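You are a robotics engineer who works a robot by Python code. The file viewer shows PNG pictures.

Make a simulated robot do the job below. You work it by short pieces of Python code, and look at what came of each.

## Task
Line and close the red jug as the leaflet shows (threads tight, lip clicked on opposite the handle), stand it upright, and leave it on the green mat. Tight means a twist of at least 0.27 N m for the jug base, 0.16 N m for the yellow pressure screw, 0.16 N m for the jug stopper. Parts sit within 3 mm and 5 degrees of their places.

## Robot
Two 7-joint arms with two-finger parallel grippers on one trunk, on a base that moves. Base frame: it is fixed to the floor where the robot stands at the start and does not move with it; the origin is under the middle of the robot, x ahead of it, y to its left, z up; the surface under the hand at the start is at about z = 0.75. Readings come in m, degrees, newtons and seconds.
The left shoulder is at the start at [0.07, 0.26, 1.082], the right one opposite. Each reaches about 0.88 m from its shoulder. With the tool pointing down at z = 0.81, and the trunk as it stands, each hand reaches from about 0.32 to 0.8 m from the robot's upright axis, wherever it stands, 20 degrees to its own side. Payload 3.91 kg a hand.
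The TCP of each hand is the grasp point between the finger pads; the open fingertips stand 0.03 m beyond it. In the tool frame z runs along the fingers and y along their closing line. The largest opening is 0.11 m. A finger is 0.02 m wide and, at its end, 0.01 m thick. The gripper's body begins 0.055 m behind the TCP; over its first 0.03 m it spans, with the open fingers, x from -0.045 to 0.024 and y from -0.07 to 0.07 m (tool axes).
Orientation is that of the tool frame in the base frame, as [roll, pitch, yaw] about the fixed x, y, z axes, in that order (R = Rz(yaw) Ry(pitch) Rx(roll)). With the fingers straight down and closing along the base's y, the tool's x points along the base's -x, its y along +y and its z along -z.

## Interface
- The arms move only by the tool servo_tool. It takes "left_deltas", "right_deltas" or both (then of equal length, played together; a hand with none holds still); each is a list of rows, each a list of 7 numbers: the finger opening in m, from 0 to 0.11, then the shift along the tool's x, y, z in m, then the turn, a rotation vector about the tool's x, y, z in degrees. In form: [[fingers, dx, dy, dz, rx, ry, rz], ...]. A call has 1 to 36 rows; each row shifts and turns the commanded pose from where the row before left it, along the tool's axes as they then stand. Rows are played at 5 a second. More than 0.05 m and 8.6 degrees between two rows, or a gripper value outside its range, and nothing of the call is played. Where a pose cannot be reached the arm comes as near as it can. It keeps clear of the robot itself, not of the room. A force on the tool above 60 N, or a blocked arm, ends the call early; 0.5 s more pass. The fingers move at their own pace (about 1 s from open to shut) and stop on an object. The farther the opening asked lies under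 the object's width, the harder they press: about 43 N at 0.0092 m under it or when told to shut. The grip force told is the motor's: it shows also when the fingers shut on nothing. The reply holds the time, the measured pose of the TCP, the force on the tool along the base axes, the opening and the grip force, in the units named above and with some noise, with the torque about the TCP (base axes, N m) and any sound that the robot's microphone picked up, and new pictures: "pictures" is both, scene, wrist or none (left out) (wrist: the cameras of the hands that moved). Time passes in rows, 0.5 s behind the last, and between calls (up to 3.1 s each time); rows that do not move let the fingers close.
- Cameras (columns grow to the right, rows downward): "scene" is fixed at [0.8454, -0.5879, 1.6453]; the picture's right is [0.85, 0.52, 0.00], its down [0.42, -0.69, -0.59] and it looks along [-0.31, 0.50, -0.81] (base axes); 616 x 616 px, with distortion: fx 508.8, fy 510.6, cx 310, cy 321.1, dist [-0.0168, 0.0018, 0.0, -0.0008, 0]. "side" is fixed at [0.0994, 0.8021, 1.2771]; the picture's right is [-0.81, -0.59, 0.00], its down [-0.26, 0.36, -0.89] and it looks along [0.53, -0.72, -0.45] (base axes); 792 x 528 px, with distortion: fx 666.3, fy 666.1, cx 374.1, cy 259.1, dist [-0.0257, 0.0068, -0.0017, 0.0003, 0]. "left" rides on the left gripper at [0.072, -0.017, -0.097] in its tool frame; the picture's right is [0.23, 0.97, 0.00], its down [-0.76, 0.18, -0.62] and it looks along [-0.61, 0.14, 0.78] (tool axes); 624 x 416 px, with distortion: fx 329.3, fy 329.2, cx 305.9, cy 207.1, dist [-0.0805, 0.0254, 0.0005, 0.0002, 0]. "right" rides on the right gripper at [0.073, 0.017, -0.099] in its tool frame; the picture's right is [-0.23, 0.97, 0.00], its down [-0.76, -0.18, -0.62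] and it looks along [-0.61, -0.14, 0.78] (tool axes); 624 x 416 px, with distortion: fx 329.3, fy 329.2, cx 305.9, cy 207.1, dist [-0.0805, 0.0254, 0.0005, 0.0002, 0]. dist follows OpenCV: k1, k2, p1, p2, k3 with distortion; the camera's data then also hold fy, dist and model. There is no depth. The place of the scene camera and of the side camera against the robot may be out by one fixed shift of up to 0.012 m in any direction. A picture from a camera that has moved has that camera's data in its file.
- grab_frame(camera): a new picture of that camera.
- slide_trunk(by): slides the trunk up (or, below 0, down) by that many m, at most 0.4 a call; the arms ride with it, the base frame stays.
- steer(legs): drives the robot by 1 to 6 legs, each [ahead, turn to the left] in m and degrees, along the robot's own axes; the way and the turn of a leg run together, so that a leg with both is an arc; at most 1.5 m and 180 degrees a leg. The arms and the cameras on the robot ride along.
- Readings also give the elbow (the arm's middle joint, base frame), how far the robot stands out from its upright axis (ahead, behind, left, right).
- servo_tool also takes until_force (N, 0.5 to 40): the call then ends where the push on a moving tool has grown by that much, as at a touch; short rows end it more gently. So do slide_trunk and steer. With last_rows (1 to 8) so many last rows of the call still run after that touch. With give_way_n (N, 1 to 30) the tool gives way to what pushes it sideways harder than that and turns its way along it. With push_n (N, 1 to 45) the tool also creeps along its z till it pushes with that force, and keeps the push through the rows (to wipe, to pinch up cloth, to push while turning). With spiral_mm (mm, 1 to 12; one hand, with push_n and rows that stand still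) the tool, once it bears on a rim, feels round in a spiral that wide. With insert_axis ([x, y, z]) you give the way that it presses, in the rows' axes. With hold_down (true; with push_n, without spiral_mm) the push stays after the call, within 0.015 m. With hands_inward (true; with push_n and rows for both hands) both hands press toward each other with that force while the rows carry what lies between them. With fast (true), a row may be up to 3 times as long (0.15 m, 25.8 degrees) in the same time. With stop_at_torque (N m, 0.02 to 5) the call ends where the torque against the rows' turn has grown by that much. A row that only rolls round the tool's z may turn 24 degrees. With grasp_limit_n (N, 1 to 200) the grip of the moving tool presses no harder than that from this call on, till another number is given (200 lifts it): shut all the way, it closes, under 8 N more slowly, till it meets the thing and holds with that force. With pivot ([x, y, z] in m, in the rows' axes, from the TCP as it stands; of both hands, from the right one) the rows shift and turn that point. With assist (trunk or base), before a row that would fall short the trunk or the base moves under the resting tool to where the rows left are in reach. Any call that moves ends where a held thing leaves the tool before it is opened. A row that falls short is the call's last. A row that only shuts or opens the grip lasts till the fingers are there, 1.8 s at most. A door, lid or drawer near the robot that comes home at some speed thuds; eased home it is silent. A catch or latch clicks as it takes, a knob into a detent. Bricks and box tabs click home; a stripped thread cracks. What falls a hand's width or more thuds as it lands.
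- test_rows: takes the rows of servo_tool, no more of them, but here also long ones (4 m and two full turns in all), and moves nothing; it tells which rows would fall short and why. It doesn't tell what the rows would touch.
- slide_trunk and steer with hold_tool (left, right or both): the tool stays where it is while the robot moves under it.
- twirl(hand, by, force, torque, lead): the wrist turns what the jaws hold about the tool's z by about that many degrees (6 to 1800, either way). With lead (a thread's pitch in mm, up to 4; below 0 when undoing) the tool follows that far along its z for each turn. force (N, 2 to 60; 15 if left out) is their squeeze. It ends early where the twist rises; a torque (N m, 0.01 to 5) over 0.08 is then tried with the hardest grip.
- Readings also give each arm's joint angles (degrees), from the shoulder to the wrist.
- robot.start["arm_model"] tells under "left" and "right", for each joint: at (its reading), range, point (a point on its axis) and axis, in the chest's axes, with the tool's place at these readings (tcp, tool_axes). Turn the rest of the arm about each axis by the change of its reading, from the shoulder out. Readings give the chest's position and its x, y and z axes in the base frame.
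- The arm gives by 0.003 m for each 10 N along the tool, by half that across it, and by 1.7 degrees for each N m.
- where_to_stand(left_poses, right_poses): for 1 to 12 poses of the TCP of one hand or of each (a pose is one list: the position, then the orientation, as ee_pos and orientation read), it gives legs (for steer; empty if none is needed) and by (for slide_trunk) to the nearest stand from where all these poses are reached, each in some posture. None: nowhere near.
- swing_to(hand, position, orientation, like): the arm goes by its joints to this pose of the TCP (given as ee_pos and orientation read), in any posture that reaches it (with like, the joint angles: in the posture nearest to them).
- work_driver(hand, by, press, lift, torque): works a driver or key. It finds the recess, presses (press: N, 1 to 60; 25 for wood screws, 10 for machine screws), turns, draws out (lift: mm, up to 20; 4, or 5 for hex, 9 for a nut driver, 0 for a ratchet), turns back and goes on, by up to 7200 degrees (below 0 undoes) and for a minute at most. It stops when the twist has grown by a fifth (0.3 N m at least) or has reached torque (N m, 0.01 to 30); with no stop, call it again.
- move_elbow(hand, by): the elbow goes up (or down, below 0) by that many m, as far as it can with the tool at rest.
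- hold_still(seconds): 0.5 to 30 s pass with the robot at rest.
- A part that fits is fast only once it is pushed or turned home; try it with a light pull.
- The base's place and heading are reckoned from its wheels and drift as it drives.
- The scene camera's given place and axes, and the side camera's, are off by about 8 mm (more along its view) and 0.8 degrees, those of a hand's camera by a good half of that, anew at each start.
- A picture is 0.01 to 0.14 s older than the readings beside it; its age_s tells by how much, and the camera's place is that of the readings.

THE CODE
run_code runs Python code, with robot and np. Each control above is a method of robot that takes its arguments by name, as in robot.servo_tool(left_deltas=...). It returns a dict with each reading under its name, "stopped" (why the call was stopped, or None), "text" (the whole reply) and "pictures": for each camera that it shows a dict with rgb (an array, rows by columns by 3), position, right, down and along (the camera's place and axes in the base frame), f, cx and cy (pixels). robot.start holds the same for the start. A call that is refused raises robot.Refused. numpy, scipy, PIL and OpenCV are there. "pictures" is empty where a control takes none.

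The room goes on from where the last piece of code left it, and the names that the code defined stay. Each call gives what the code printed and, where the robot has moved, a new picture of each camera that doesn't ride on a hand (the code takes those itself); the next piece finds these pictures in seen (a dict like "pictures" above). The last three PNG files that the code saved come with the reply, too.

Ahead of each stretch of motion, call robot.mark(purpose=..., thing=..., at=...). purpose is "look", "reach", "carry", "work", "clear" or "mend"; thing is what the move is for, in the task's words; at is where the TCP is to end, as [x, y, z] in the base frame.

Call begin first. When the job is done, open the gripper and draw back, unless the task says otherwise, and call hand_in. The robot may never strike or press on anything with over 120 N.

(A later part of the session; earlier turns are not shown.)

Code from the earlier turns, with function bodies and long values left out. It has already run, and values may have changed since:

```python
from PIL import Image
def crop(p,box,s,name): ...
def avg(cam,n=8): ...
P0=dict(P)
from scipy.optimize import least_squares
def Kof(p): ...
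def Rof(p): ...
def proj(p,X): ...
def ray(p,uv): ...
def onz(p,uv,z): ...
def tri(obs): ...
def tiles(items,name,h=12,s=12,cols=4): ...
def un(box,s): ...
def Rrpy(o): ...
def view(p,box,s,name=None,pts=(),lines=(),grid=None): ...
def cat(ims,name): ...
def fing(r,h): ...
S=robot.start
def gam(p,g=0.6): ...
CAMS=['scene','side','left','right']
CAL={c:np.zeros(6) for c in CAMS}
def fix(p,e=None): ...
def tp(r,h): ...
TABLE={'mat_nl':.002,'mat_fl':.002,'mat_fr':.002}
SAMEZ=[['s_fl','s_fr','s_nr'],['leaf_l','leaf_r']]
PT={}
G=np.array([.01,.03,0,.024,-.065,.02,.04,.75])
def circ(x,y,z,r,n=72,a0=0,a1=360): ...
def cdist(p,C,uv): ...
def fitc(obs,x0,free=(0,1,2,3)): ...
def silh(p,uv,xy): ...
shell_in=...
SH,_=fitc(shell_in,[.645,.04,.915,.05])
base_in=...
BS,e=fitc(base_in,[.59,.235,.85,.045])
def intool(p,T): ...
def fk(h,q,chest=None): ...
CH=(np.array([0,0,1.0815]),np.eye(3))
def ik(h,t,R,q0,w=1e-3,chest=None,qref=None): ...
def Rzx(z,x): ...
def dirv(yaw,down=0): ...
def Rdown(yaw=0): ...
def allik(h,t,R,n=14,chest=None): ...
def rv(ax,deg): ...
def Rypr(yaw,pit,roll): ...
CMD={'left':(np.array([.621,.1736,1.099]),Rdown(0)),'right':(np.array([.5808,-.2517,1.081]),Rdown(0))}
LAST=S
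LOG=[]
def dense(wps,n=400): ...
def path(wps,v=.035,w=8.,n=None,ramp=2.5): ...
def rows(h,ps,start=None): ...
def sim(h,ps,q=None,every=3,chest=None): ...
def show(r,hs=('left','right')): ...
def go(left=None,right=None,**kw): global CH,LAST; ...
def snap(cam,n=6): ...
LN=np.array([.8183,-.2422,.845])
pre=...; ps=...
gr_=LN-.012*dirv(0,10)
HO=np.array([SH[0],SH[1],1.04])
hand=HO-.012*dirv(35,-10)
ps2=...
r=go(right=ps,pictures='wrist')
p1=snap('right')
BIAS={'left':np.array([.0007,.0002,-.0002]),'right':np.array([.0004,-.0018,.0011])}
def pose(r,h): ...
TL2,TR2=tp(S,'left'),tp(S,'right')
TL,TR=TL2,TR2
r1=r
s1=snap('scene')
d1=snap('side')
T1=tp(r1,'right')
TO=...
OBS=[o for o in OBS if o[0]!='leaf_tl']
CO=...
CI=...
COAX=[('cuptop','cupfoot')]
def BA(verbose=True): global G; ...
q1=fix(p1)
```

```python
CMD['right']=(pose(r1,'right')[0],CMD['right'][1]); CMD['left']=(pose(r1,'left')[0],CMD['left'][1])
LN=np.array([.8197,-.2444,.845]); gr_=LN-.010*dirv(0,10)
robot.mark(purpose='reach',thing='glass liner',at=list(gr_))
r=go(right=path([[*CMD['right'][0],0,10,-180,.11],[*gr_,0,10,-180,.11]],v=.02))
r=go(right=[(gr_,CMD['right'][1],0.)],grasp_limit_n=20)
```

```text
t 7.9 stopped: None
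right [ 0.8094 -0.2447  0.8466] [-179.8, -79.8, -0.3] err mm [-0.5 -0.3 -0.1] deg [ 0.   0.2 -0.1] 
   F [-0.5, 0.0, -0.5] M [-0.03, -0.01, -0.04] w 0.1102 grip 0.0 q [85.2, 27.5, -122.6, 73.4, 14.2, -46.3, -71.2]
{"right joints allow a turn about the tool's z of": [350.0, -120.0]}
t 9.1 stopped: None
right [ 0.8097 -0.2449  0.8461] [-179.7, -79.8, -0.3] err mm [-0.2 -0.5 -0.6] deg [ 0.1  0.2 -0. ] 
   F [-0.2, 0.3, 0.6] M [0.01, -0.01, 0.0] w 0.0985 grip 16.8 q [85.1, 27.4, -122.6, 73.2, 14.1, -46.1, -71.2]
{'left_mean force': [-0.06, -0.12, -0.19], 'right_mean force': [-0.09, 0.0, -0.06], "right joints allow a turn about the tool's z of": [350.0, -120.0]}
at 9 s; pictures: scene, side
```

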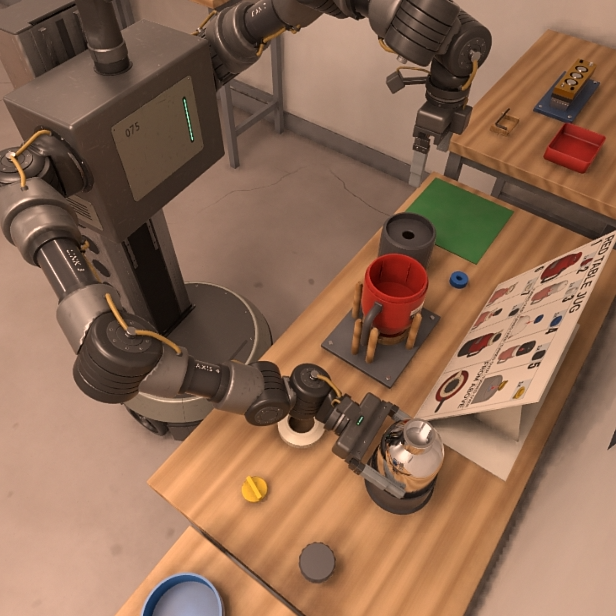

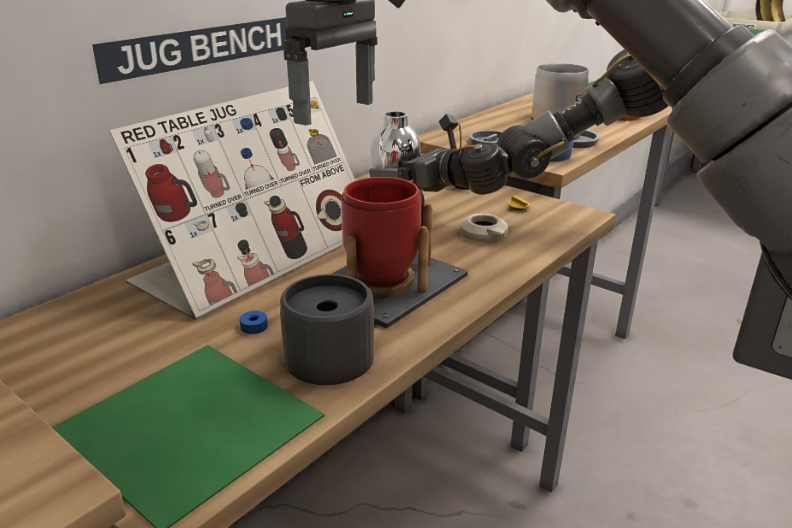

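```python
SH=CI['shell'].copy()
for yaw in (0,-20,20):
  for z in (1.13,1.16,1.19):
    t=robot.test_rows(left_deltas=rows('left',path([[*CMD['left'][0],0,90,0,.11],[.63,.16,z,yaw/2,90,0,.11],[SH[0],SH[1],z,yaw,90,0,.11],[SH[0],SH[1],.95,yaw,90,0,.11]])))['text']
    print(yaw,z,t[:160])
for pit in (80,70):
    t=robot.test_rows(left_deltas=rows('left',path([[*CMD['left'][0],0,90,0,.11],[.63,.16,1.17,0,pit,0,.11],[SH[0],SH[1],1.17,0,85,0,.11],[SH[0],SH[1],1.11,0,90,0,.11],[SH[0],SH[1],.95,0,90,0,.11]])))['text']
    print(pit,t[:160])
for q in allik('left',[SH[0],SH[1],1.17],Rdown(0),16): print(q.round(0))
```

```text
0 1.13 left hand would fall short: row 2, 3, 4, 5, 6 (row 2: joint 3, 5 at its end (1 is at the shoulder); short by 0.014 m and 0.0 degrees; another posture of the arm
0 1.16 left hand would fall short: row 2, 3, 4, 5, 6 (row 2: joint 3, 5 at its end (1 is at the shoulder); short by 0.015 m and 0.0 degrees; another posture of the arm
0 1.19 left hand would fall short: row 2, 3, 4, 5, 6, 7 (row 2: joint 3, 5 at its end (1 is at the shoulder); short by 0.011 m and 0.0 degrees; another posture of the 
-20 1.13 left hand would fall short: row 2, 3, 4, 5, 6 (row 2: joint 3, 5 at its end (1 is at the shoulder); short by 0.011 m and 3.0 degrees; another posture of the arm
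-20 1.16 left hand would fall short: row 2, 3, 4, 5, 6, 7 (row 2: joint 3, 5 at its end (1 is at the shoulder); short by 0.015 m and 2.0 degrees; another posture of the 
-20 1.19 left hand would fall short: row 2, 3, 4, 5, 6, 7 (row 2: joint 3, 5 at its end (1 is at the shoulder); short by 0.013 m and 1.0 degrees; another posture of the 
20 1.13 left hand would fall short: row 2, 3, 4, 5, 6 (row 2: joint 3, 5 at its end (1 is at the shoulder); short by 0.011 m and 3.0 degrees; another posture of the arm
20 1.16 left hand would fall short: row 2, 3, 4, 5, 6 (row 2: joint 3, 5 at its end (1 is at the shoulder); short by 0.012 m and 2.0 degrees; another posture of the arm
20 1.19 left hand would fall short: row 2, 3, 4, 5, 7 (row 2: joint 3, 5 at its end (1 is at the shoulder); short by 0.011 m and 1.0 degrees; another posture of the arm
80 left hand would fall short: row 5, 6, 7, 8 (row 5: joint 3 at its end (1 is at the shoulder); short by 0.032 m and 1.0 degrees; another posture of the arm reach
70 left hand would fall short: row 7, 8 (row 7: joint 3 at its end (1 is at the shoulder); short by 0.021 m and 3.0 degrees; another posture of the arm reaches the
at 9 s; pictures: scene, side
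```

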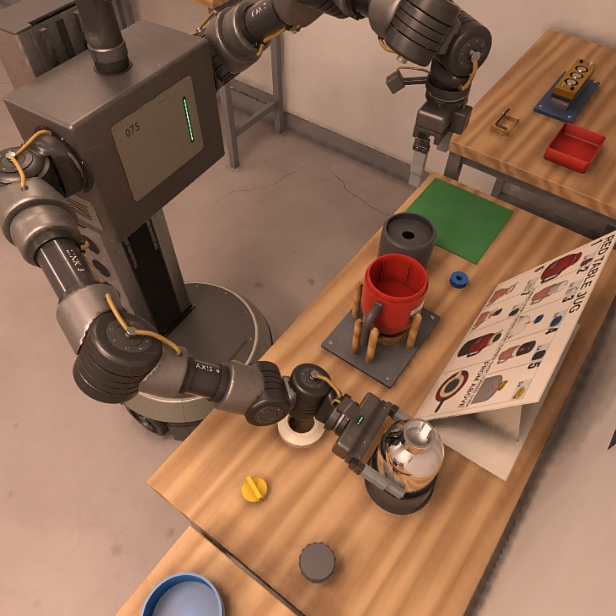

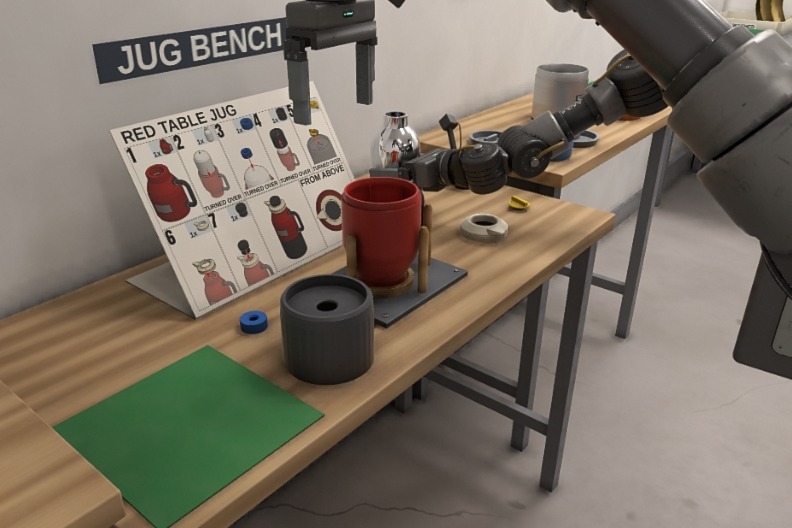

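```python
qL=np.array(LAST['left_joint angles'])
print('      ',*['%5.2f'%d for d in np.arange(.36,.72,.03)])
for z in np.arange(1.22,.6,-.05):
    out=[];q=qL.copy()
    for d in np.arange(.36,.72,.03):
        t=np.array([.07,.26,z])+d*dirv(-22)
        q2,e,a=ik('left',t,Rdown(-22),qL,w=1e-4); out.append('%5.0f'%(e+a*3))
    print('%5.2f '%z,*out)
```

```text
0.36  0.39  0.42  0.45  0.48  0.51  0.54  0.57  0.60  0.63  0.66  0.69
 1.22      0     0     0     0     0    12    26    41    57    73    90   109
 1.17      0     0     0     0     0     0     4    20    37    54    72    91
 1.12      0     0     0     0     0     0     0     1    19    37    56    76
 1.07      0     0     0     0     0     0     0     0     3    22    42    62
 1.02      0     0     0     0     0     0     0     0     0    10    30    51
 0.97      5     0     0     0     0     0     0     0     0     0    21    43
 0.92     10     0     0     0     0     0     0     0     0     0    15    37
 0.87     10     0     0     0     0     0     0     0     0     0    12    35
 0.82      6     0     0     0     0     0     0     0     0     0    12    35
 0.77      0     0     0     0     0     0     0     0     0     0    15    39
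 0.72      0     0     0     0     0     0     0     0     0     0    21    46
 0.67      0     0     0     0     0     0     0     0     0     7    31    56
 0.62      0     0     0     0     0     0     0     0     0    21    45    71
at 9 s; pictures: none, as the robot has not moved
```

```python
up_=gr_+[0,0,.095]
robot.mark(purpose='carry',thing='glass liner',at=list(up_))
r=go(right=path([[*gr_,0,10,-180,0],[*up_,0,10,-180,0]],v=.018))
r2=r; s2=snap('scene'); d2=snap('side'); p2=snap('right')
view(fix(p2),(0,0,624,416),1.6,'a.png')
view(gam(fix(d2),.8),(350,50,450,200),7,'b.png',grid=10)
```

```text
t 11.1 stopped: None
right [ 0.8109 -0.2446  0.9408] [-179.6, -79.7, -0.5] err mm [ 1.  -0.2 -0.9] deg [ 0.1  0.3 -0.1] 
   F [0.1, 0.4, -2.9] M [0.03, 0.02, -0.01] w 0.0985 grip 16.4 q [93.7, 31.6, -115.5, 81.5, 0.1, -47.2, -68.4]
{"right joints allow a turn about the tool's z of": [330.0, -130.0]}
at 11 s; pictures: scene, side, a.png, b.png
```

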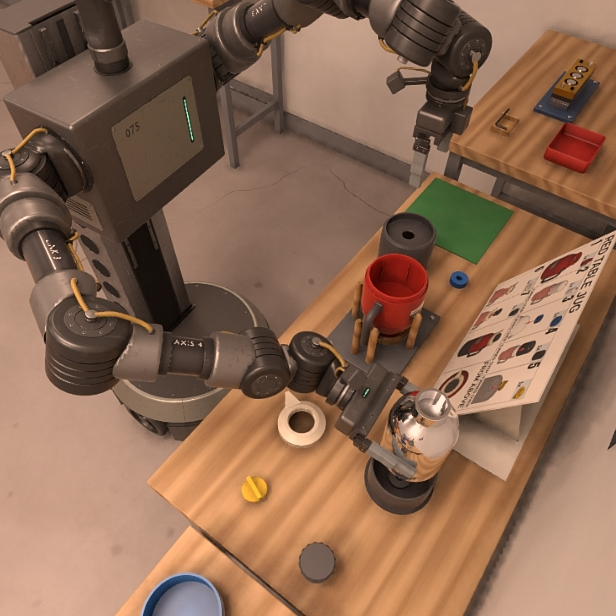

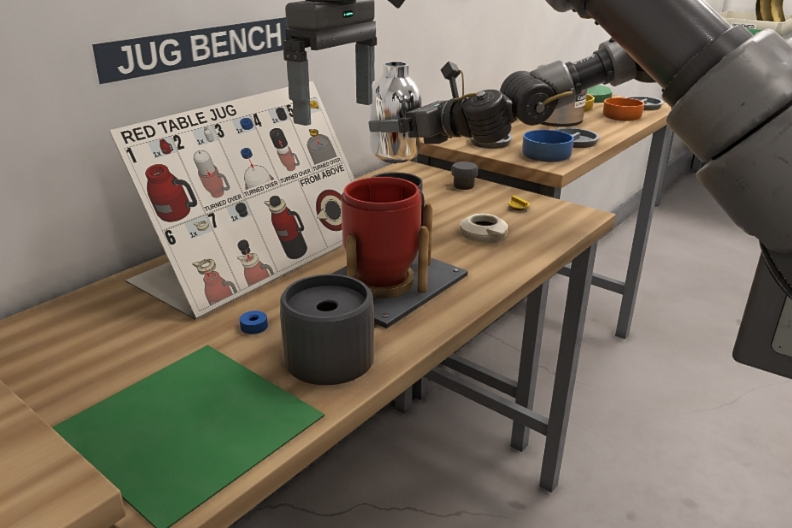

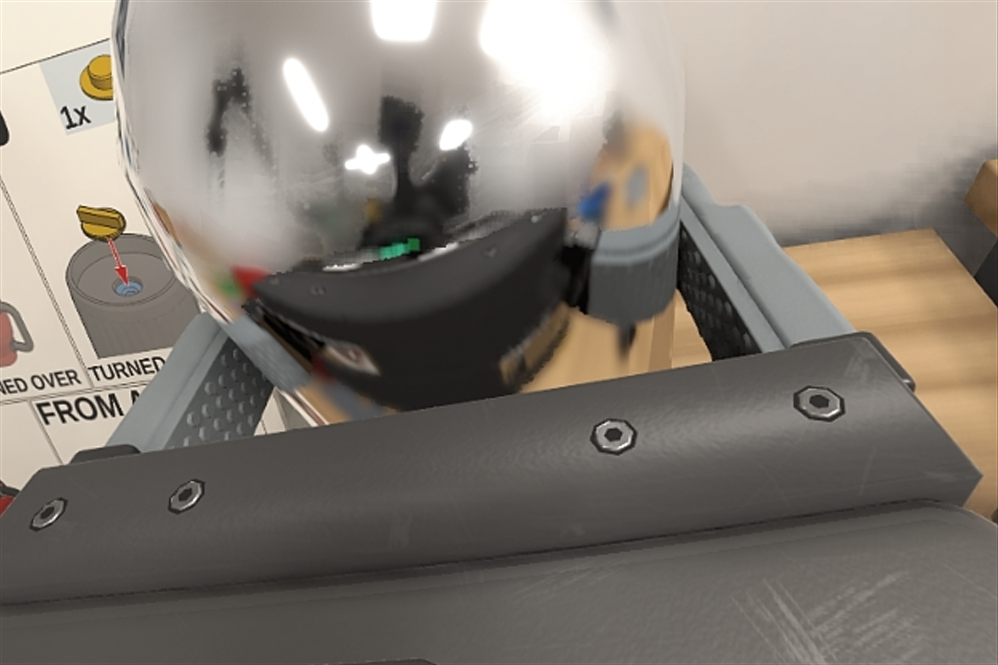

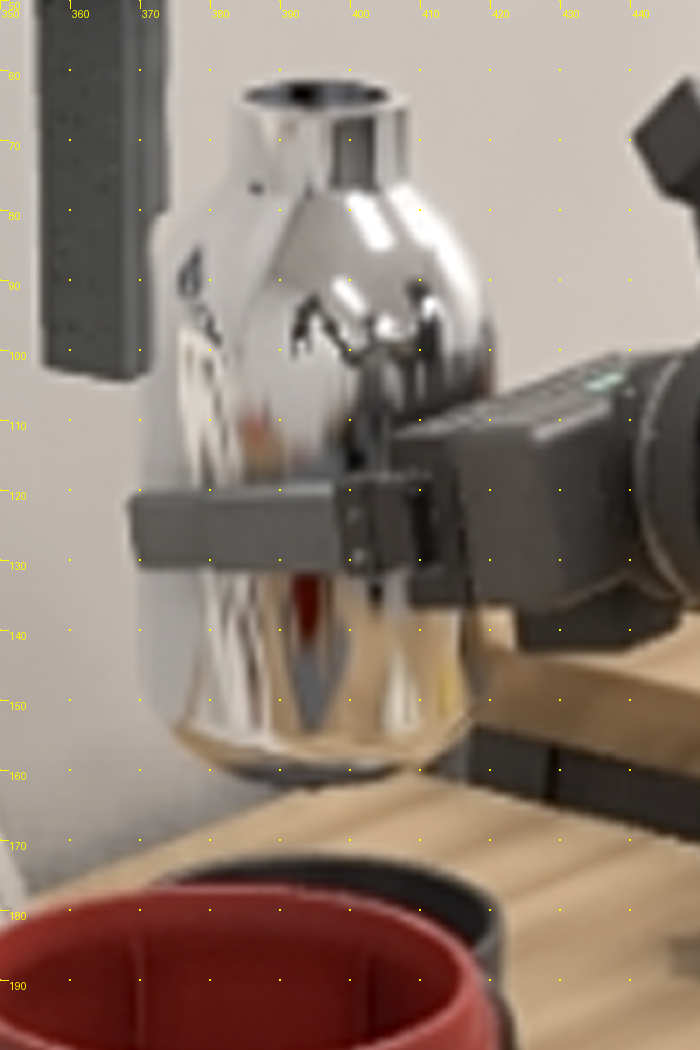

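```python
print(silh(fix(d2),[(383,64),(408.5,64),(370,135),(370,145),(371.5,151),(376,156.5),(383,160.5),(394,162.7),(408,160.3),(416,154),(419.5,146)],(.8207,-.2446)))
CH2=(np.array([.13,0,1.0815]),np.eye(3))
HO=np.array([SH[0],SH[1],1.04]); hand=HO-.010*dirv(45,-10)
ps2=path([[*up_,0,10,-180,0],[.745,-.21,1.03,8,5,-135,0],[.67,-.09,1.055,28,-7,-30,0],[*hand,45,-10,0,0]])
q,e,a=ik('right',*CMD['right'],np.array(LAST['right_joint angles']),chest=CH2); print(q,e,a,len(ps2))
sim('right',ps2,q,chest=CH2)
q,e,a=ik('left',*CMD['left'],np.array(LAST['left_joint angles']),chest=CH2); print(q,e,a)
sim('left',path([[*CMD['left'][0],0,90,0,.11],[.63,.16,1.19,0,90,0,.11],[SH[0],SH[1],1.19,0,90,0,.11],[SH[0],SH[1],.95,0,90,0,.11]]),q,chest=CH2)
```

```text
[[0.0235 1.0434]
 [0.0241 1.0435]
 [0.0486 0.9078]
 [0.0487 0.8876]
 [0.0458 0.8752]
 [0.0369 0.8638]
 [0.023  0.8554]
 [0.0011 0.8508]
 [0.0267 0.8562]
 [0.0423 0.8696]
 [0.0488 0.8861]]
[  99.1207   41.6504 -125.0996  112.5791   13.8091  -67.1479  -77.2014] 0.0018953915306862902 0.0011129208275504642 27
0 [ 0.807 -0.243  0.946] [  99.   42. -125.  113.   14.  -67.  -76.] 0.0 0.0 [ 0.5  -0.49  1.11  0.59 -0.31  1.  ]
3 [ 0.775 -0.229  0.995] [  99.   47. -115.  122.   10.  -69.  -61.] 0.0 0.0 [ 0.48 -0.52  1.11  0.57 -0.32  1.03]
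6 [ 0.745 -0.21   1.03 ] [  97.   49. -108.  128.   11.  -70.  -45.] 0.0 0.0 [ 0.47 -0.53  1.1   0.54 -0.31  1.05]
9 [ 0.725 -0.191  1.04 ] [  87.   48. -103.  132.   33.  -69.  -48.] 0.0 0.0 [ 0.47 -0.52  1.06  0.52 -0.3   1.02]
12 [ 0.709 -0.171  1.047] [ 79.  45. -97. 134.  48. -67. -45.] 0.0 0.0 [ 0.48 -0.51  1.02  0.51 -0.28  0.99]
15 [ 0.695 -0.147  1.052] [ 74.  42. -94. 136.  57. -64. -34.] 0.0 0.0 [ 0.49 -0.49  1.    0.5  -0.25  0.98]
18 [ 0.681 -0.117  1.054] [ 73.  38. -94. 137.  60. -61. -17.] 0.0 0.0 [ 0.5  -0.47  0.98  0.49 -0.23  0.97]
21 [ 0.664 -0.072  1.054] [ 73.  34. -97. 137.  59. -56.   6.] 0.0 0.0 [ 0.52 -0.45  0.98  0.49 -0.21  0.97]
24 [0.647 0.008 1.042] [  76.   27. -102.  131.   52.  -49.   36.] 0.0 0.0 [ 0.54 -0.4   0.99  0.5  -0.17  0.96]
26 [0.643 0.031 1.038] [  77.   24. -103.  129.   50.  -47.   44.] 0.0 0.0 [ 0.55 -0.39  0.99  0.51 -0.16  0.96]
[ 140.7675   18.4487 -117.0121   97.2505  -76.5835   46.087   162.6131] 0.0030667180988146235 0.0011360602253011165
0 [0.622 0.173 1.106] [ 141.   18. -117.   96.  -77.   47.  162.] 0.0 0.0 [0.44 0.35 1.36 0.57 0.16 1.35]
3 [0.63 0.16 1.19] [ 150.    7. -129.   78.  -84.   63.  143.] 0.0 0.0 [0.41 0.28 1.4  0.57 0.12 1.42]
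6 [0.646 0.061 1.19 ] [ 148.  -10. -135.   63.  -81.   74.  144.] 0.0 0.0 [0.41 0.17 1.38 0.59 0.02 1.4 ]
9 [0.649 0.038 1.112] [ 138.   -3. -118.   75.  -77.   54.  162.] 0.0 0.0 [0.46 0.21 1.35 0.59 0.02 1.35]
12 [0.649 0.038 1.011] [ 125.    3. -108.   86.  -77.   36.  172.] 0.0 0.0 [0.52 0.25 1.29 0.6  0.03 1.26]
15 [0.649 0.038 0.95 ] [112.   4. -99.  87. -84.  23. 172.] 0.8 0.3 [0.55 0.26 1.22 0.62 0.03 1.21]
at 11 s; pictures: none, as the robot has not moved
```

```python
def upd(r):
    global LAST,CH
    LAST=r; LOG.append(r); CH=(np.array(r['chest position']),np.array(r['chest axes']).T); show(r)
l2=snap('left')
robot.mark(purpose='carry',thing='glass liner',at=list(up_))
r=robot.steer(legs=[[.13,0]],hold_tool='both'); upd(r); print(r['text'])
r3=r; l3=snap('left'); p3=snap('right'); s3=snap('scene'); d3=snap('side')
cat([view(fix(l2),(0,0,624,260),1.2,pts=list(PT.values())),view(fix(l3),(0,0,624,260),1.2,pts=list(PT.values()))],'a.png')
print(s3['position'],d3['position'])
```

```text
t 14.4 stopped: None
left [0.6203 0.1732 1.0987] [-180.0, -0.1, 180.0] err mm [-1.2  0.1 -0.1] deg [-0.   0.1 -0. ] 
   F [-1.0, -0.6, -0.8] M [0.04, -0.03, 0.01] w 0.1099 grip 0.0 q [137.4, 19.6, -110.9, 96.0, -83.4, 43.5, 160.6]
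right [ 0.8082 -0.2455  0.9418] [-179.6, -79.7, -0.6] err mm [-1.7 -1.1  0.1] deg [ 0.1  0.3 -0.2] 
   F [0.2, 0.0, -2.6] M [-0.03, 0.04, 0.04] w 0.0985 grip 17.1 q [98.6, 41.8, -124.2, 112.7, 12.9, -67.3, -77.0]
time: 14.4
left_ee_pos: [0.6196, 0.173, 1.0989]
left_orientation: [-180.0, -0.1, 180.0]
left_force: [-1.0, -0.6, -0.8]
left_moment: [0.04, -0.03, 0.01]
left_width: 0.1099
left_finger_force: 0.0
left_joint angles: [137.4, 19.6, -110.9, 96.0, -83.4, 43.5, 160.6]
left_elbow: [0.4541, 0.3584, 1.3459]
right_ee_pos: [0.8078, -0.2437, 0.9407]
right_orientation: [-179.6, -79.7, -0.6]
right_force: [0.2, 0.0, -2.6]
right_moment: [-0.03, 0.04, 0.04]
right_width: 0.0985
right_finger_force: 17.1
right_joint angles: [98.6, 41.8, -124.2, 112.7, 12.9, -67.3, -77.0]
right_elbow: [0.497, -0.4909, 1.1101]
trunk travel left (down, up): [-0.592, 0.348]
robot x, y, heading: [0.1238, 0.0005, -0.1]
stands out: [0.711, 0.284, 0.432, 0.572]
chest position: [0.1283, 0.0011, 1.0819]
chest axes: [[1.0, -0.0001, -0.0002], [0.0001, 1.0, 0.0002], [0.0002, -0.0002, 1.0]]
[ 0.8454 -0.5879  1.6453] [0.0994 0.8021 1.2771]
at 14 s; pictures: scene, side, a.png
```

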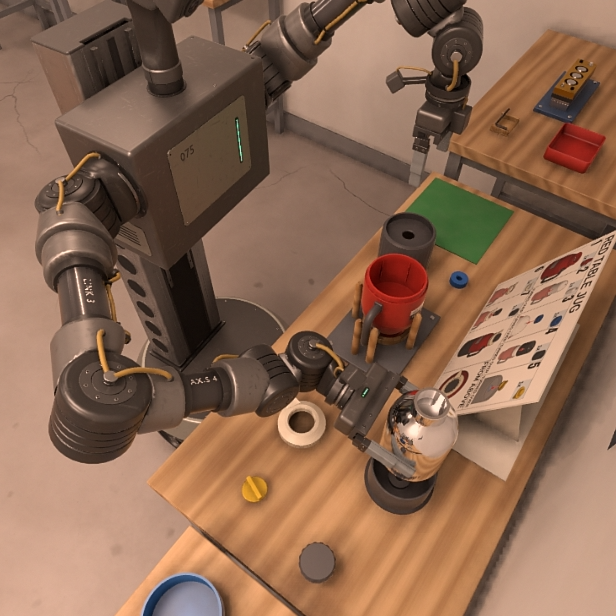

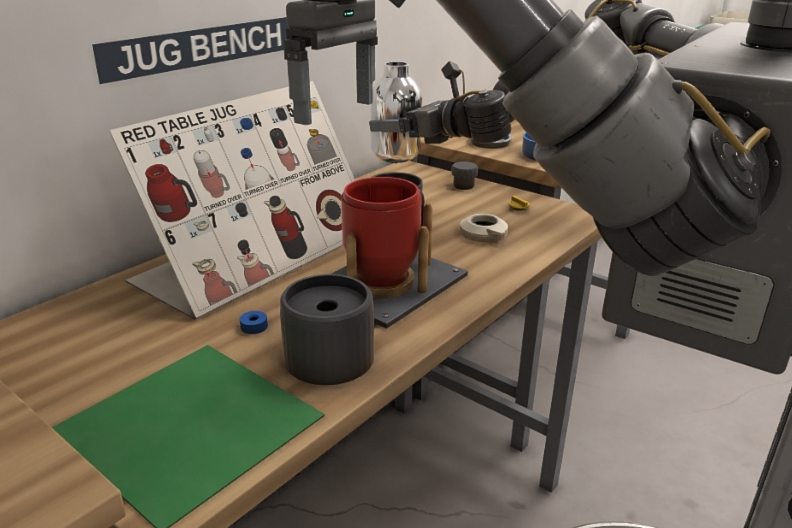

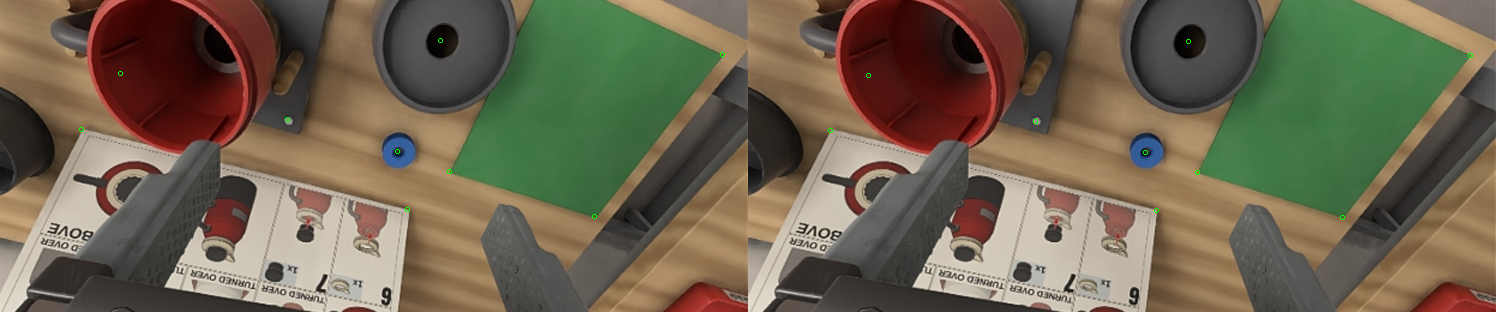

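```python
CMD['right']=(pose(r3,'right')[0]+[0,0,.0005],CMD['right'][1]); CMD['left']=(pose(r3,'left')[0],CMD['left'][1])
HO=np.array([SH[0],SH[1],1.04]); hand=HO-.010*dirv(45,-10)
psR=path([[*CMD['right'][0],0,10,-180,0],[.755,-.21,1.025,8,5,-135,0],[.68,-.10,1.047,28,-7,-25,0],[*hand,45,-10,0,0]],w=7.5)
n=len(psR)
psL=path([[*CMD['left'][0],0,90,0,.11],[.625,.165,1.185,-10,90,0,.11],[SH[0],SH[1],1.19,-25,90,0,.11]],n=n-8)
psL=[(*CMD['left'],.11)]*8+psL
for i in range(0,n,2): print(i,psR[i][0],psL[i][0])
t=robot.test_rows(left_deltas=rows('left',psL),right_deltas=rows('right',psR))['text']; print(t)
if t.startswith('every'):
    robot.mark(purpose='carry',thing='glass liner',at=list(hand))
    r=go(left=psL,right=psR)
    r4=r; l4=snap('left'); p4=snap('right'); s4=snap('scene'); d4=snap('side')
    cat([view(fix(l4),(0,0,624,416),1.2),view(fix(p4),(0,0,624,416),1.2)],'a.png')
    cat([view(gam(fix(d4),.8),(320,0,450,220),4.5,grid=10),view(gam(fix(s4),.8),(350,120,480,340),4.5,grid=10)],'b.png')
```

```text
0 [ 0.8062 -0.2444  0.9458] [0.6203 0.1732 1.0987]
2 [ 0.7904 -0.2355  0.9744] [0.6203 0.1732 1.0987]
4 [ 0.7721 -0.2238  1.0059] [0.6203 0.1732 1.0987]
6 [ 0.7565 -0.2114  1.0242] [0.6203 0.1732 1.0987]
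8 [ 0.7442 -0.1994  1.03  ] [0.6203 0.1732 1.1012]
10 [ 0.7342 -0.1889  1.0347] [0.6205 0.1728 1.1214]
12 [ 0.7255 -0.1787  1.0386] [0.6213 0.1716 1.1466]
14 [ 0.7174 -0.1677  1.0417] [0.6228 0.169  1.1717]
16 [ 0.7092 -0.1547  1.0442] [0.6267 0.1596 1.1863]
18 [ 0.7    -0.1385  1.0459] [0.632  0.1351 1.1883]
20 [ 0.689  -0.1178  1.0468] [0.6366 0.1103 1.1892]
22 [ 0.6753 -0.0885  1.0467] [0.6411 0.0854 1.1897]
24 [ 0.6583 -0.0293  1.0429] [0.6455 0.0605 1.1899]
26 [0.6443 0.0245 1.0388] [0.649  0.0406 1.19  ]
every row is in reach
t 20.4 stopped: None
left [0.6506 0.0392 1.1904] [180.0, -0.3, 155.1] err mm [1.1 1.1 0.4] deg [0.1 0.3 0.1] 
   F [0.4, 0.2, 0.5] M [-0.01, -0.01, 0.02] w 0.1099 grip 0.0 q [149.7, -12.7, -139.7, 63.7, -66.4, 78.7, 130.0]
right [0.644  0.0324 1.0385] [-0.4, 80.2, 44.7] err mm [1.5 1.2 0.2] deg [-0.2  0.1  0.1] 
   F [0.2, 0.7, -2.9] M [-0.04, 0.03, 0.02] w 0.0985 grip 16.6 q [74.4, 24.4, -99.5, 128.2, 46.3, -47.0, 44.1]
{"left joints allow a turn about the tool's z of": [330.0, -30.0], "right joints allow a turn about the tool's z of": [130.0, -210.0]}
at 20 s; pictures: scene, side, a.png, b.png
```

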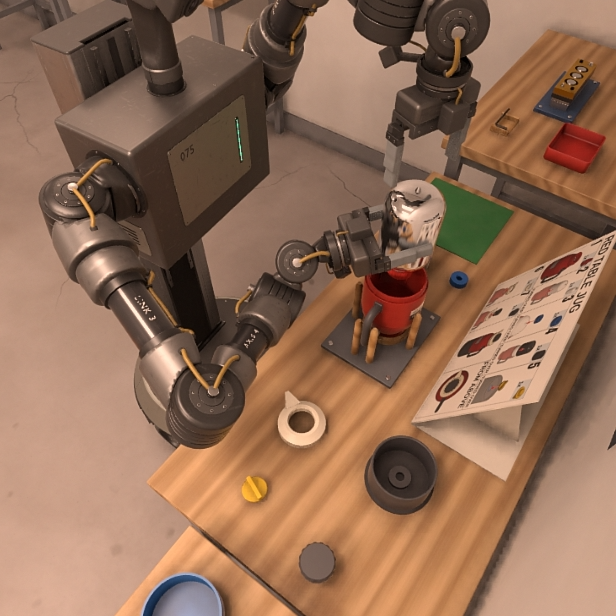

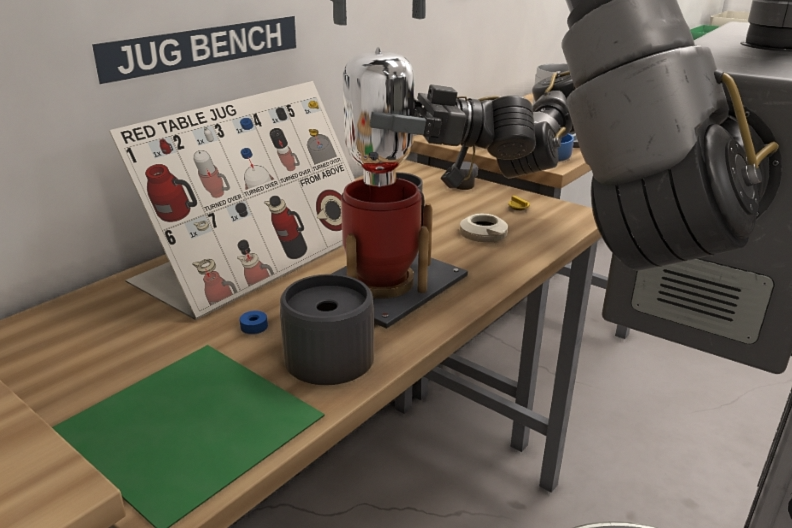

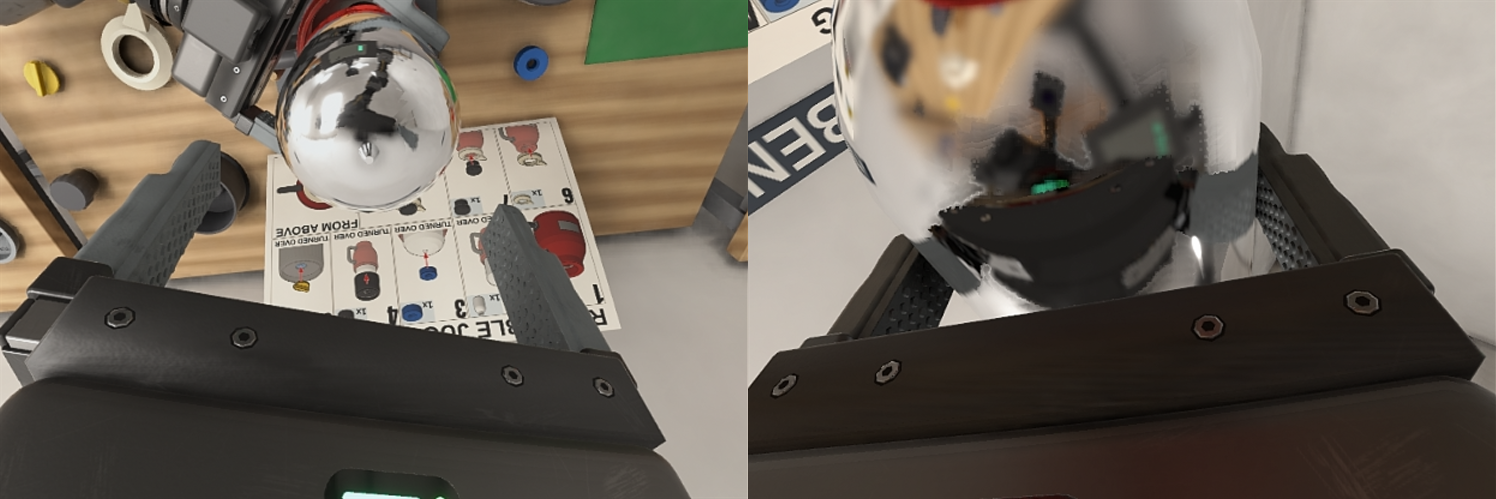

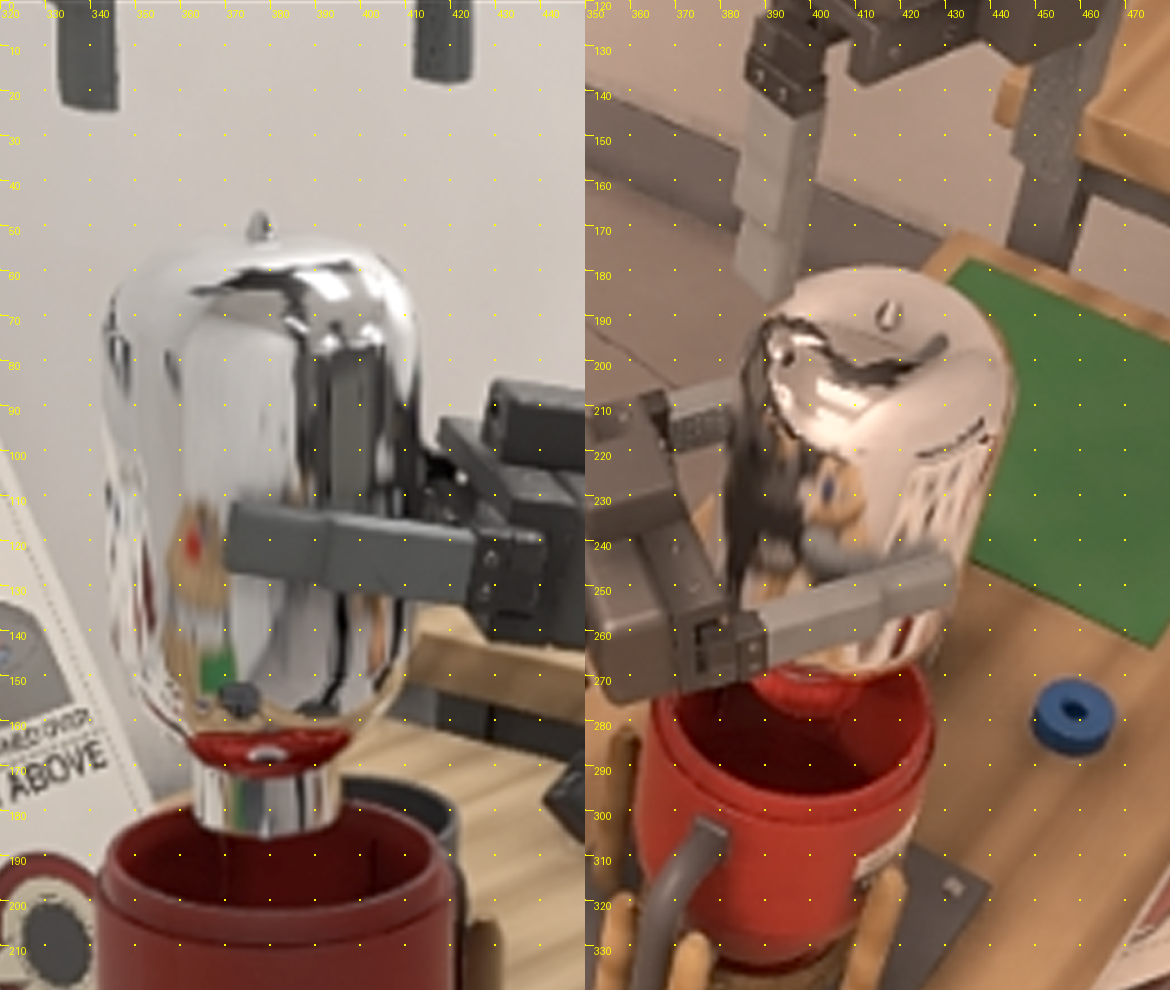

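```python
t,R=pose(r4,'right'); c=t+R@[0,0,.010]; print('axis pt from right hand',c)
print('pip',tri([(fix(d4),(377.7,46.7)),(fix(s4),(417.8,186.8))]))
ax=c[:2]
print(silh(fix(d4),[(342.2,80),(413,80),(345,140),(411.5,138),(363.2,180),(395.6,180),(377.7,46.7),(375,53),(380.3,53),(360,55.5),(350,60),(344.5,68),(406,59),(411,68)],ax))
print(fitc([(fix(d4),[(363.5,181.5),(370,185),(379.5,186),(389,185),(395.3,181.5)])],[*ax,.935,.0237],(2,)))
Ls=[circ(*ax,z,.0495) for z in (1.0,1.04,1.095)]
cat([view(fix(l4),(210,0,400,190),4,lines=Ls,pts=[[*ax,1.13]],grid=20),view(fix(s4),(370,170,460,290),6,lines=Ls,pts=[[*ax,1.13]])],'a.png')
view(fix(l4),(0,0,624,300),2,'b.png',pts=list(PT.values()))
Image.fromarray(l4['rgb'][90:290,210:530][::-1,::-1]).resize((1280,800),Image.LANCZOS).save('c.png')
```

```text
axis pt from right hand [0.651  0.0394 1.0402]
pip (array([0.6526, 0.0404, 1.1281]), [array([0.2, 0.1]), array([ 0.2, -0.1])])
[[0.0519 1.084 ]
 [0.047  1.0836]
 [0.0499 0.9978]
 [0.0467 1.0005]
 [0.0242 0.9355]
 [0.0243 0.9355]
 [0.0022 1.1283]
 [0.006  1.1199]
 [0.0013 1.1199]
 [0.0266 1.1168]
 [0.0405 1.1109]
 [0.0483 1.1003]
 [0.0367 1.112 ]
 [0.0439 1.1   ]]
(array([0.651 , 0.0394, 0.9345, 0.0237]), 0.18)
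at 20 s; pictures: a.png, b.png, c.png
```

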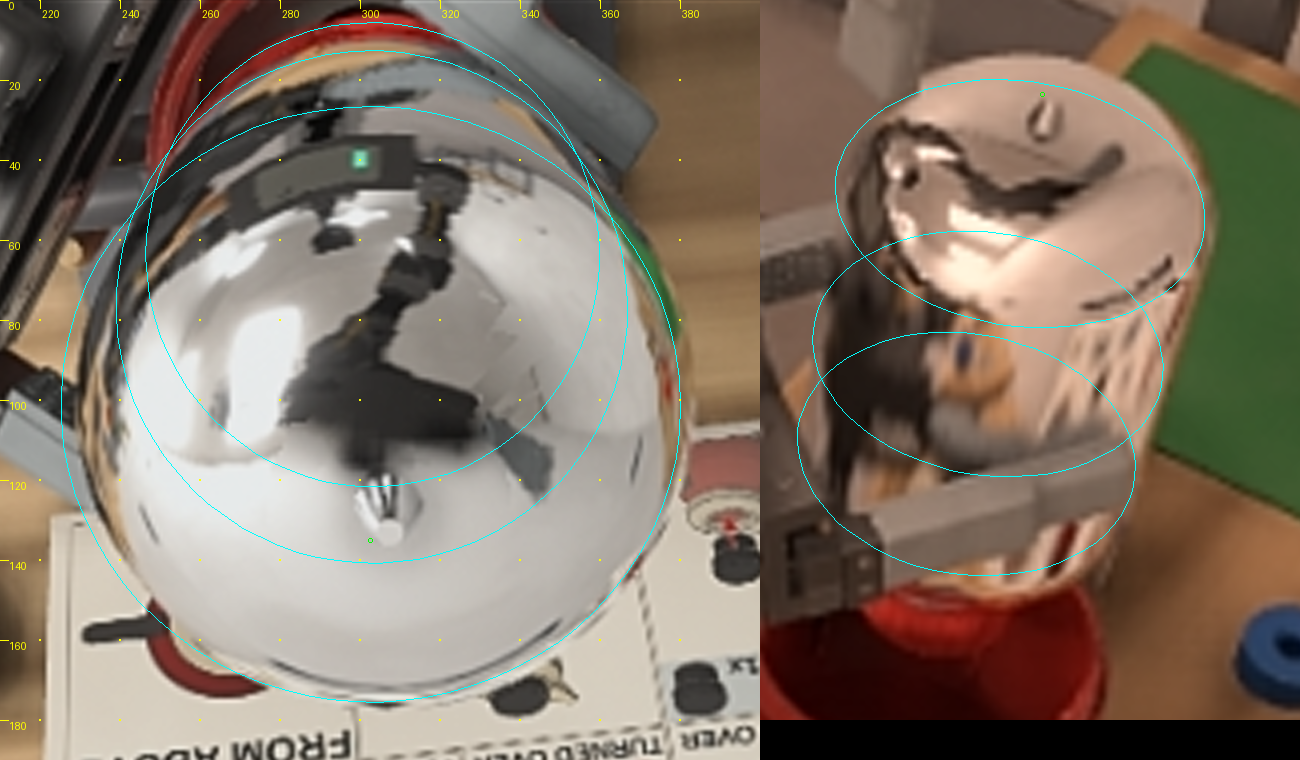

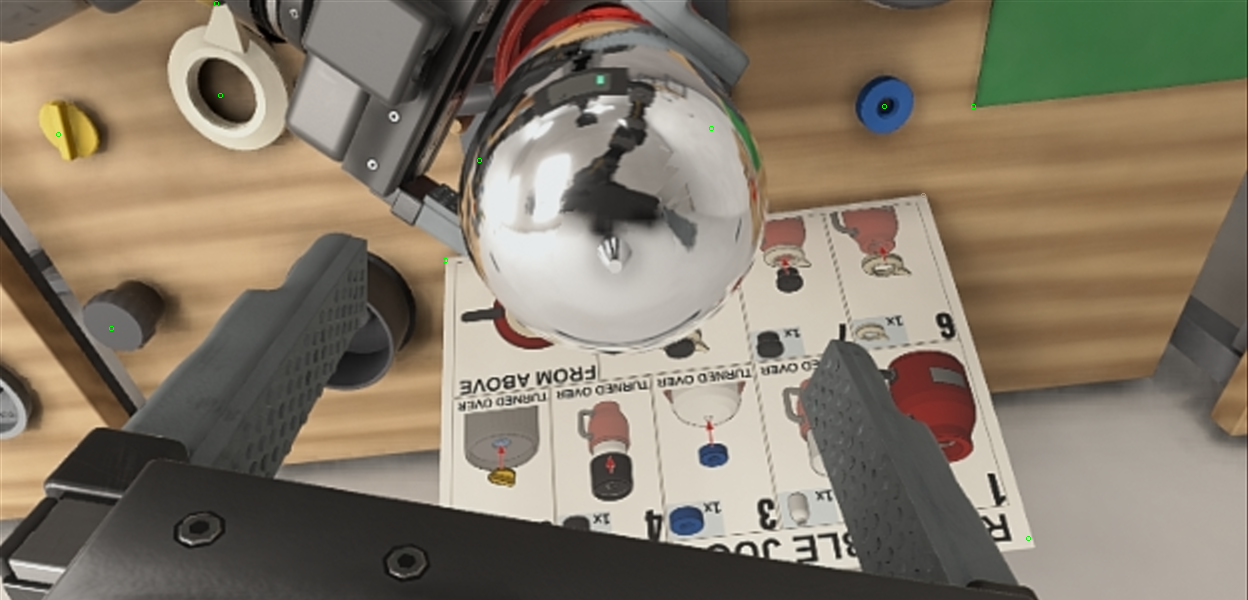

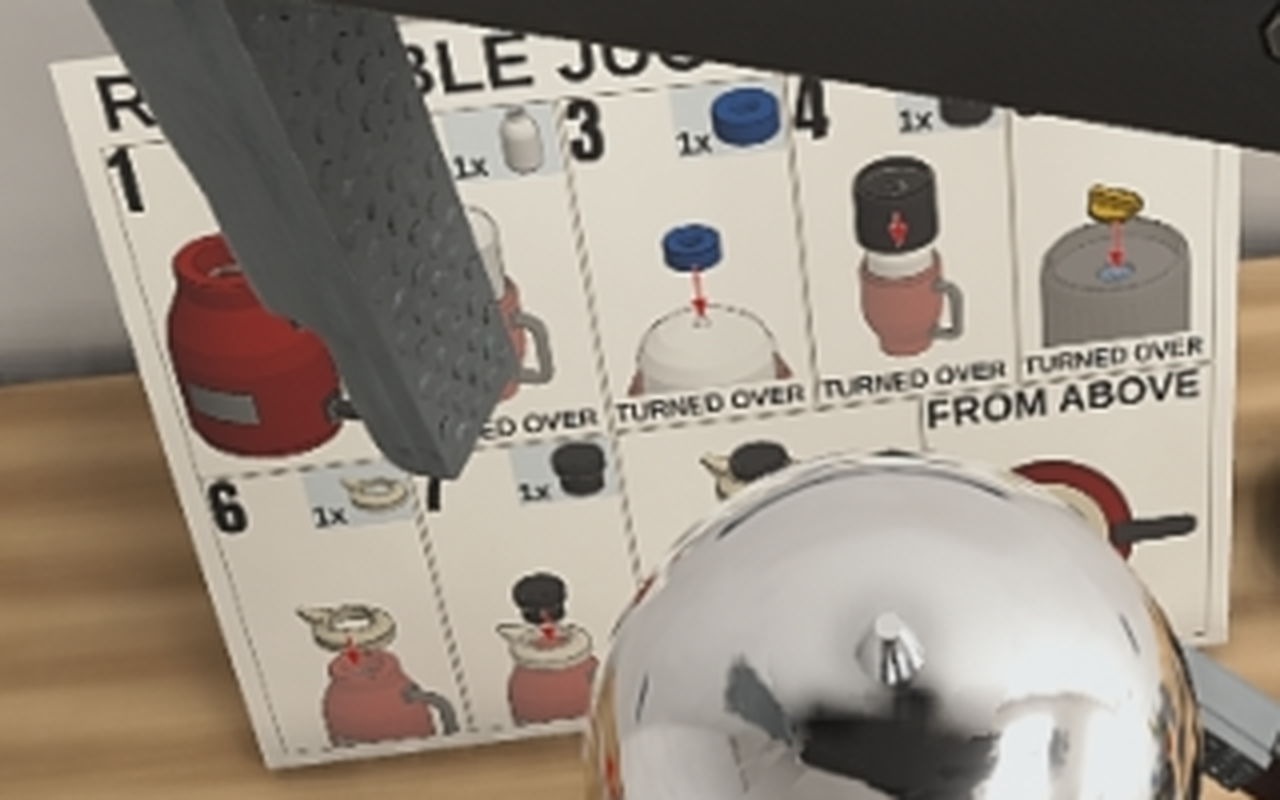

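```python
print(onz(fix(l4),(307.3,133),1.128))
Q={c:fix(P0[c]) for c in CAMS}
print('gasket',fitc([(Q['left'],[(169.5,30),(173,42),(181,50),(190,52.5),(172,22)])],[SH[0],SH[1],.79,.02],(2,3)),fitc([(Q['left'],[(161,28),(165,45),(176,57),(190,61),(163,17)])],[SH[0],SH[1],.79,.02],(2,3)))
def anchor(h): CMD[h]=(pose(LAST,h)[0],CMD[h][1])
anchor('left')
g=np.array([.6517,.0410,1.1105])
robot.mark(purpose='reach',thing='glass liner',at=list(g))
r=go(left=path([[*CMD['left'][0],-25,90,0,.11],[*g,-25,90,0,.11]],v=.02))
l5=snap('left'); d5=snap('side')
cat([view(fix(l5),(100,50,520,350),2),view(gam(fix(d5),.8),(320,20,450,200),4,grid=10)],'a.png')
```

```text
[0.6512 0.0421 1.128 ]
gasket (array([0.6495, 0.0381, 0.781 , 0.0205]), 0.07) (array([0.6495, 0.0381, 0.7832, 0.0304]), 0.31)
t 22.2 stopped: None
left [0.6504 0.0427 1.1104] [180.0, -0.3, 155.1] err mm [-1.3  1.7 -0.1] deg [0.1 0.3 0.1] 
   F [-0.6, 1.1, 0.1] M [0.01, 0.01, -0.05] w 0.1099 grip 0.1 q [141.3, -3.4, -124.1, 77.4, -67.1, 57.8, 141.7]
{"left joints allow a turn about the tool's z of": [340.0, -40.0]}
at 22 s; pictures: scene, side, a.png
```

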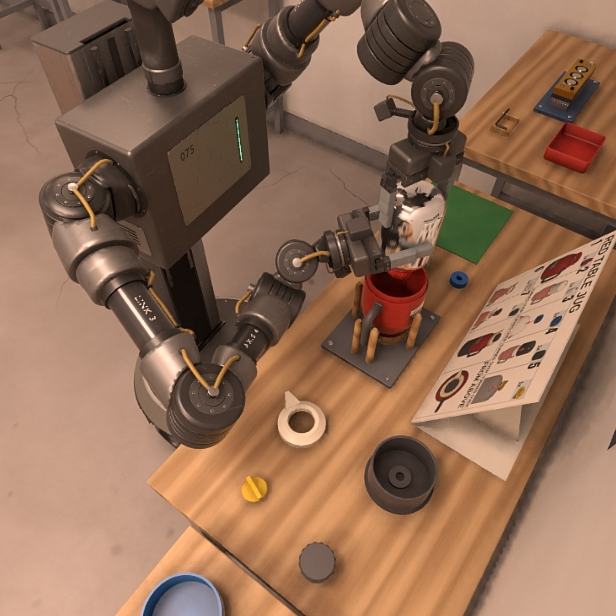

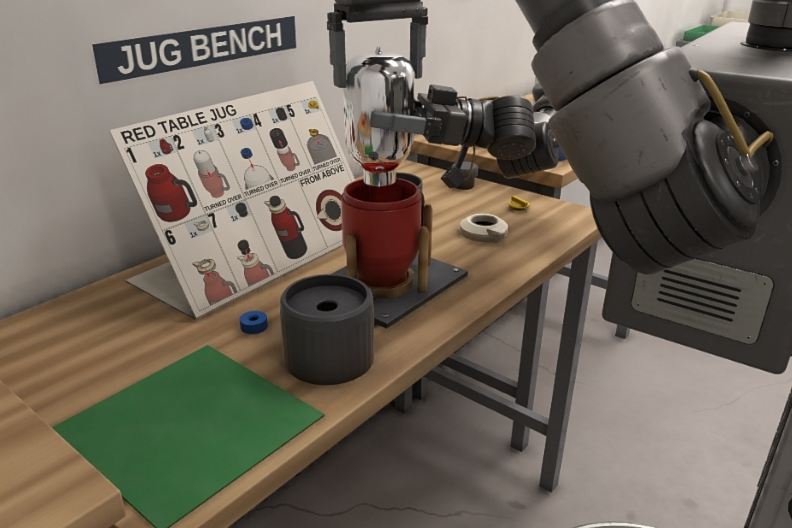

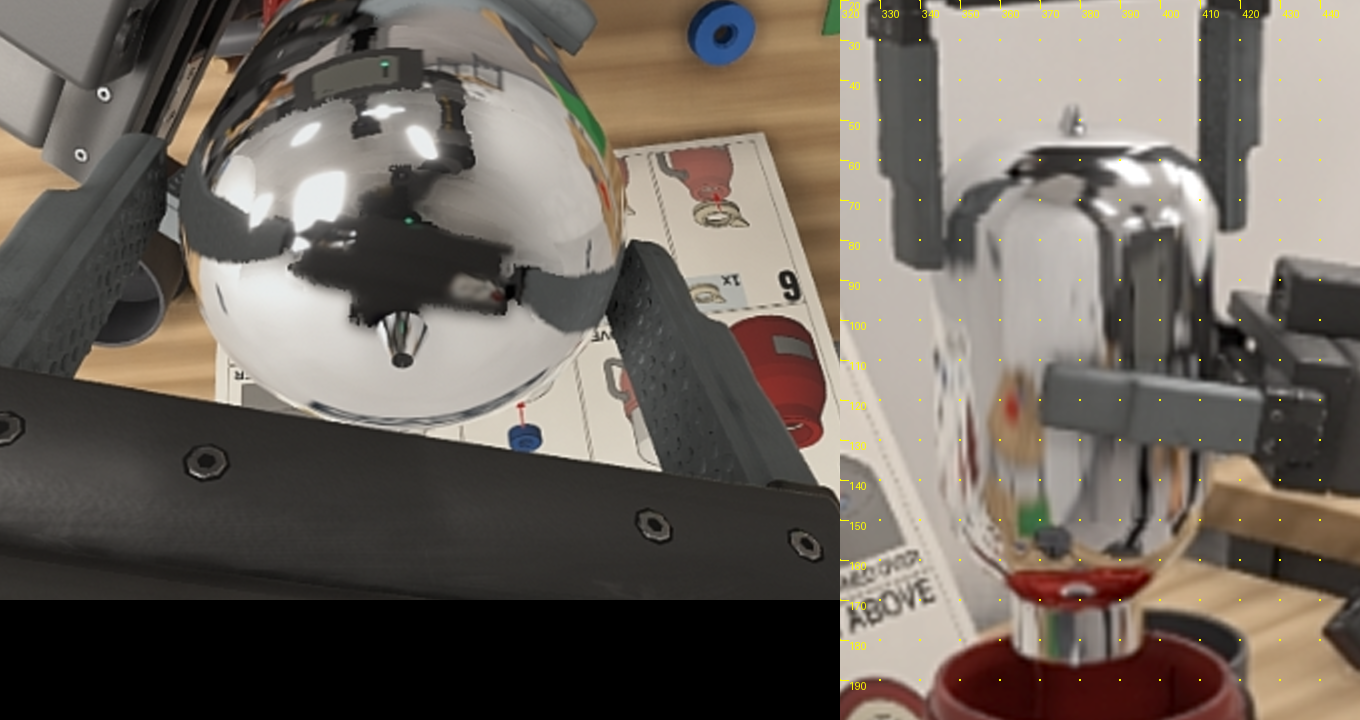

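```python
print(tri([(fix(l4),(307.3,133)),(fix(l5),(301,229.7)),(fix(d5),(378,46.7)),(fix(s4),(417.8,186.8))]))
g2=g+[.0005,-.001,0]
r=go(left=[(g2,CMD['left'][1],.11),(g2,CMD['left'][1],0.)],grasp_limit_n=22); show(r,['right'])
```

```text
(array([0.6517, 0.0413, 1.1278]), [array([-1.,  1.]), array([ 0.9, -0.2]), array([0. , 0.5]), array([-0. , -0.4])])
t 23.3 stopped: None
left [0.6514 0.0399 1.1105] [180.0, -0.4, 155.2] err mm [-0.8 -0.1  0. ] deg [0.2 0.4 0.2] 
   F [0.6, 2.3, 0.8] M [0.04, -0.06, 0.06] w 0.0997 grip 20.4 q [141.2, -3.8, -124.4, 76.8, -67.2, 58.2, 141.4]
{"left joints allow a turn about the tool's z of": [340.0, -40.0]}
t 23.3 stopped: None
right [0.6441 0.0321 1.0384] [3.2, 80.2, 48.1] err mm [1.6 0.9 0.1] deg [ 0.2  0.5 -0.1] 
   F [-0.4, -2.1, -4.8] M [0.07, 0.03, -0.06] w 0.0985 grip 16.7 q [74.1, 24.3, -99.3, 128.3, 46.5, -47.0, 44.2]
{"left joints allow a turn about the tool's z of": [340.0, -40.0]}
at 23 s; pictures: scene, side
```

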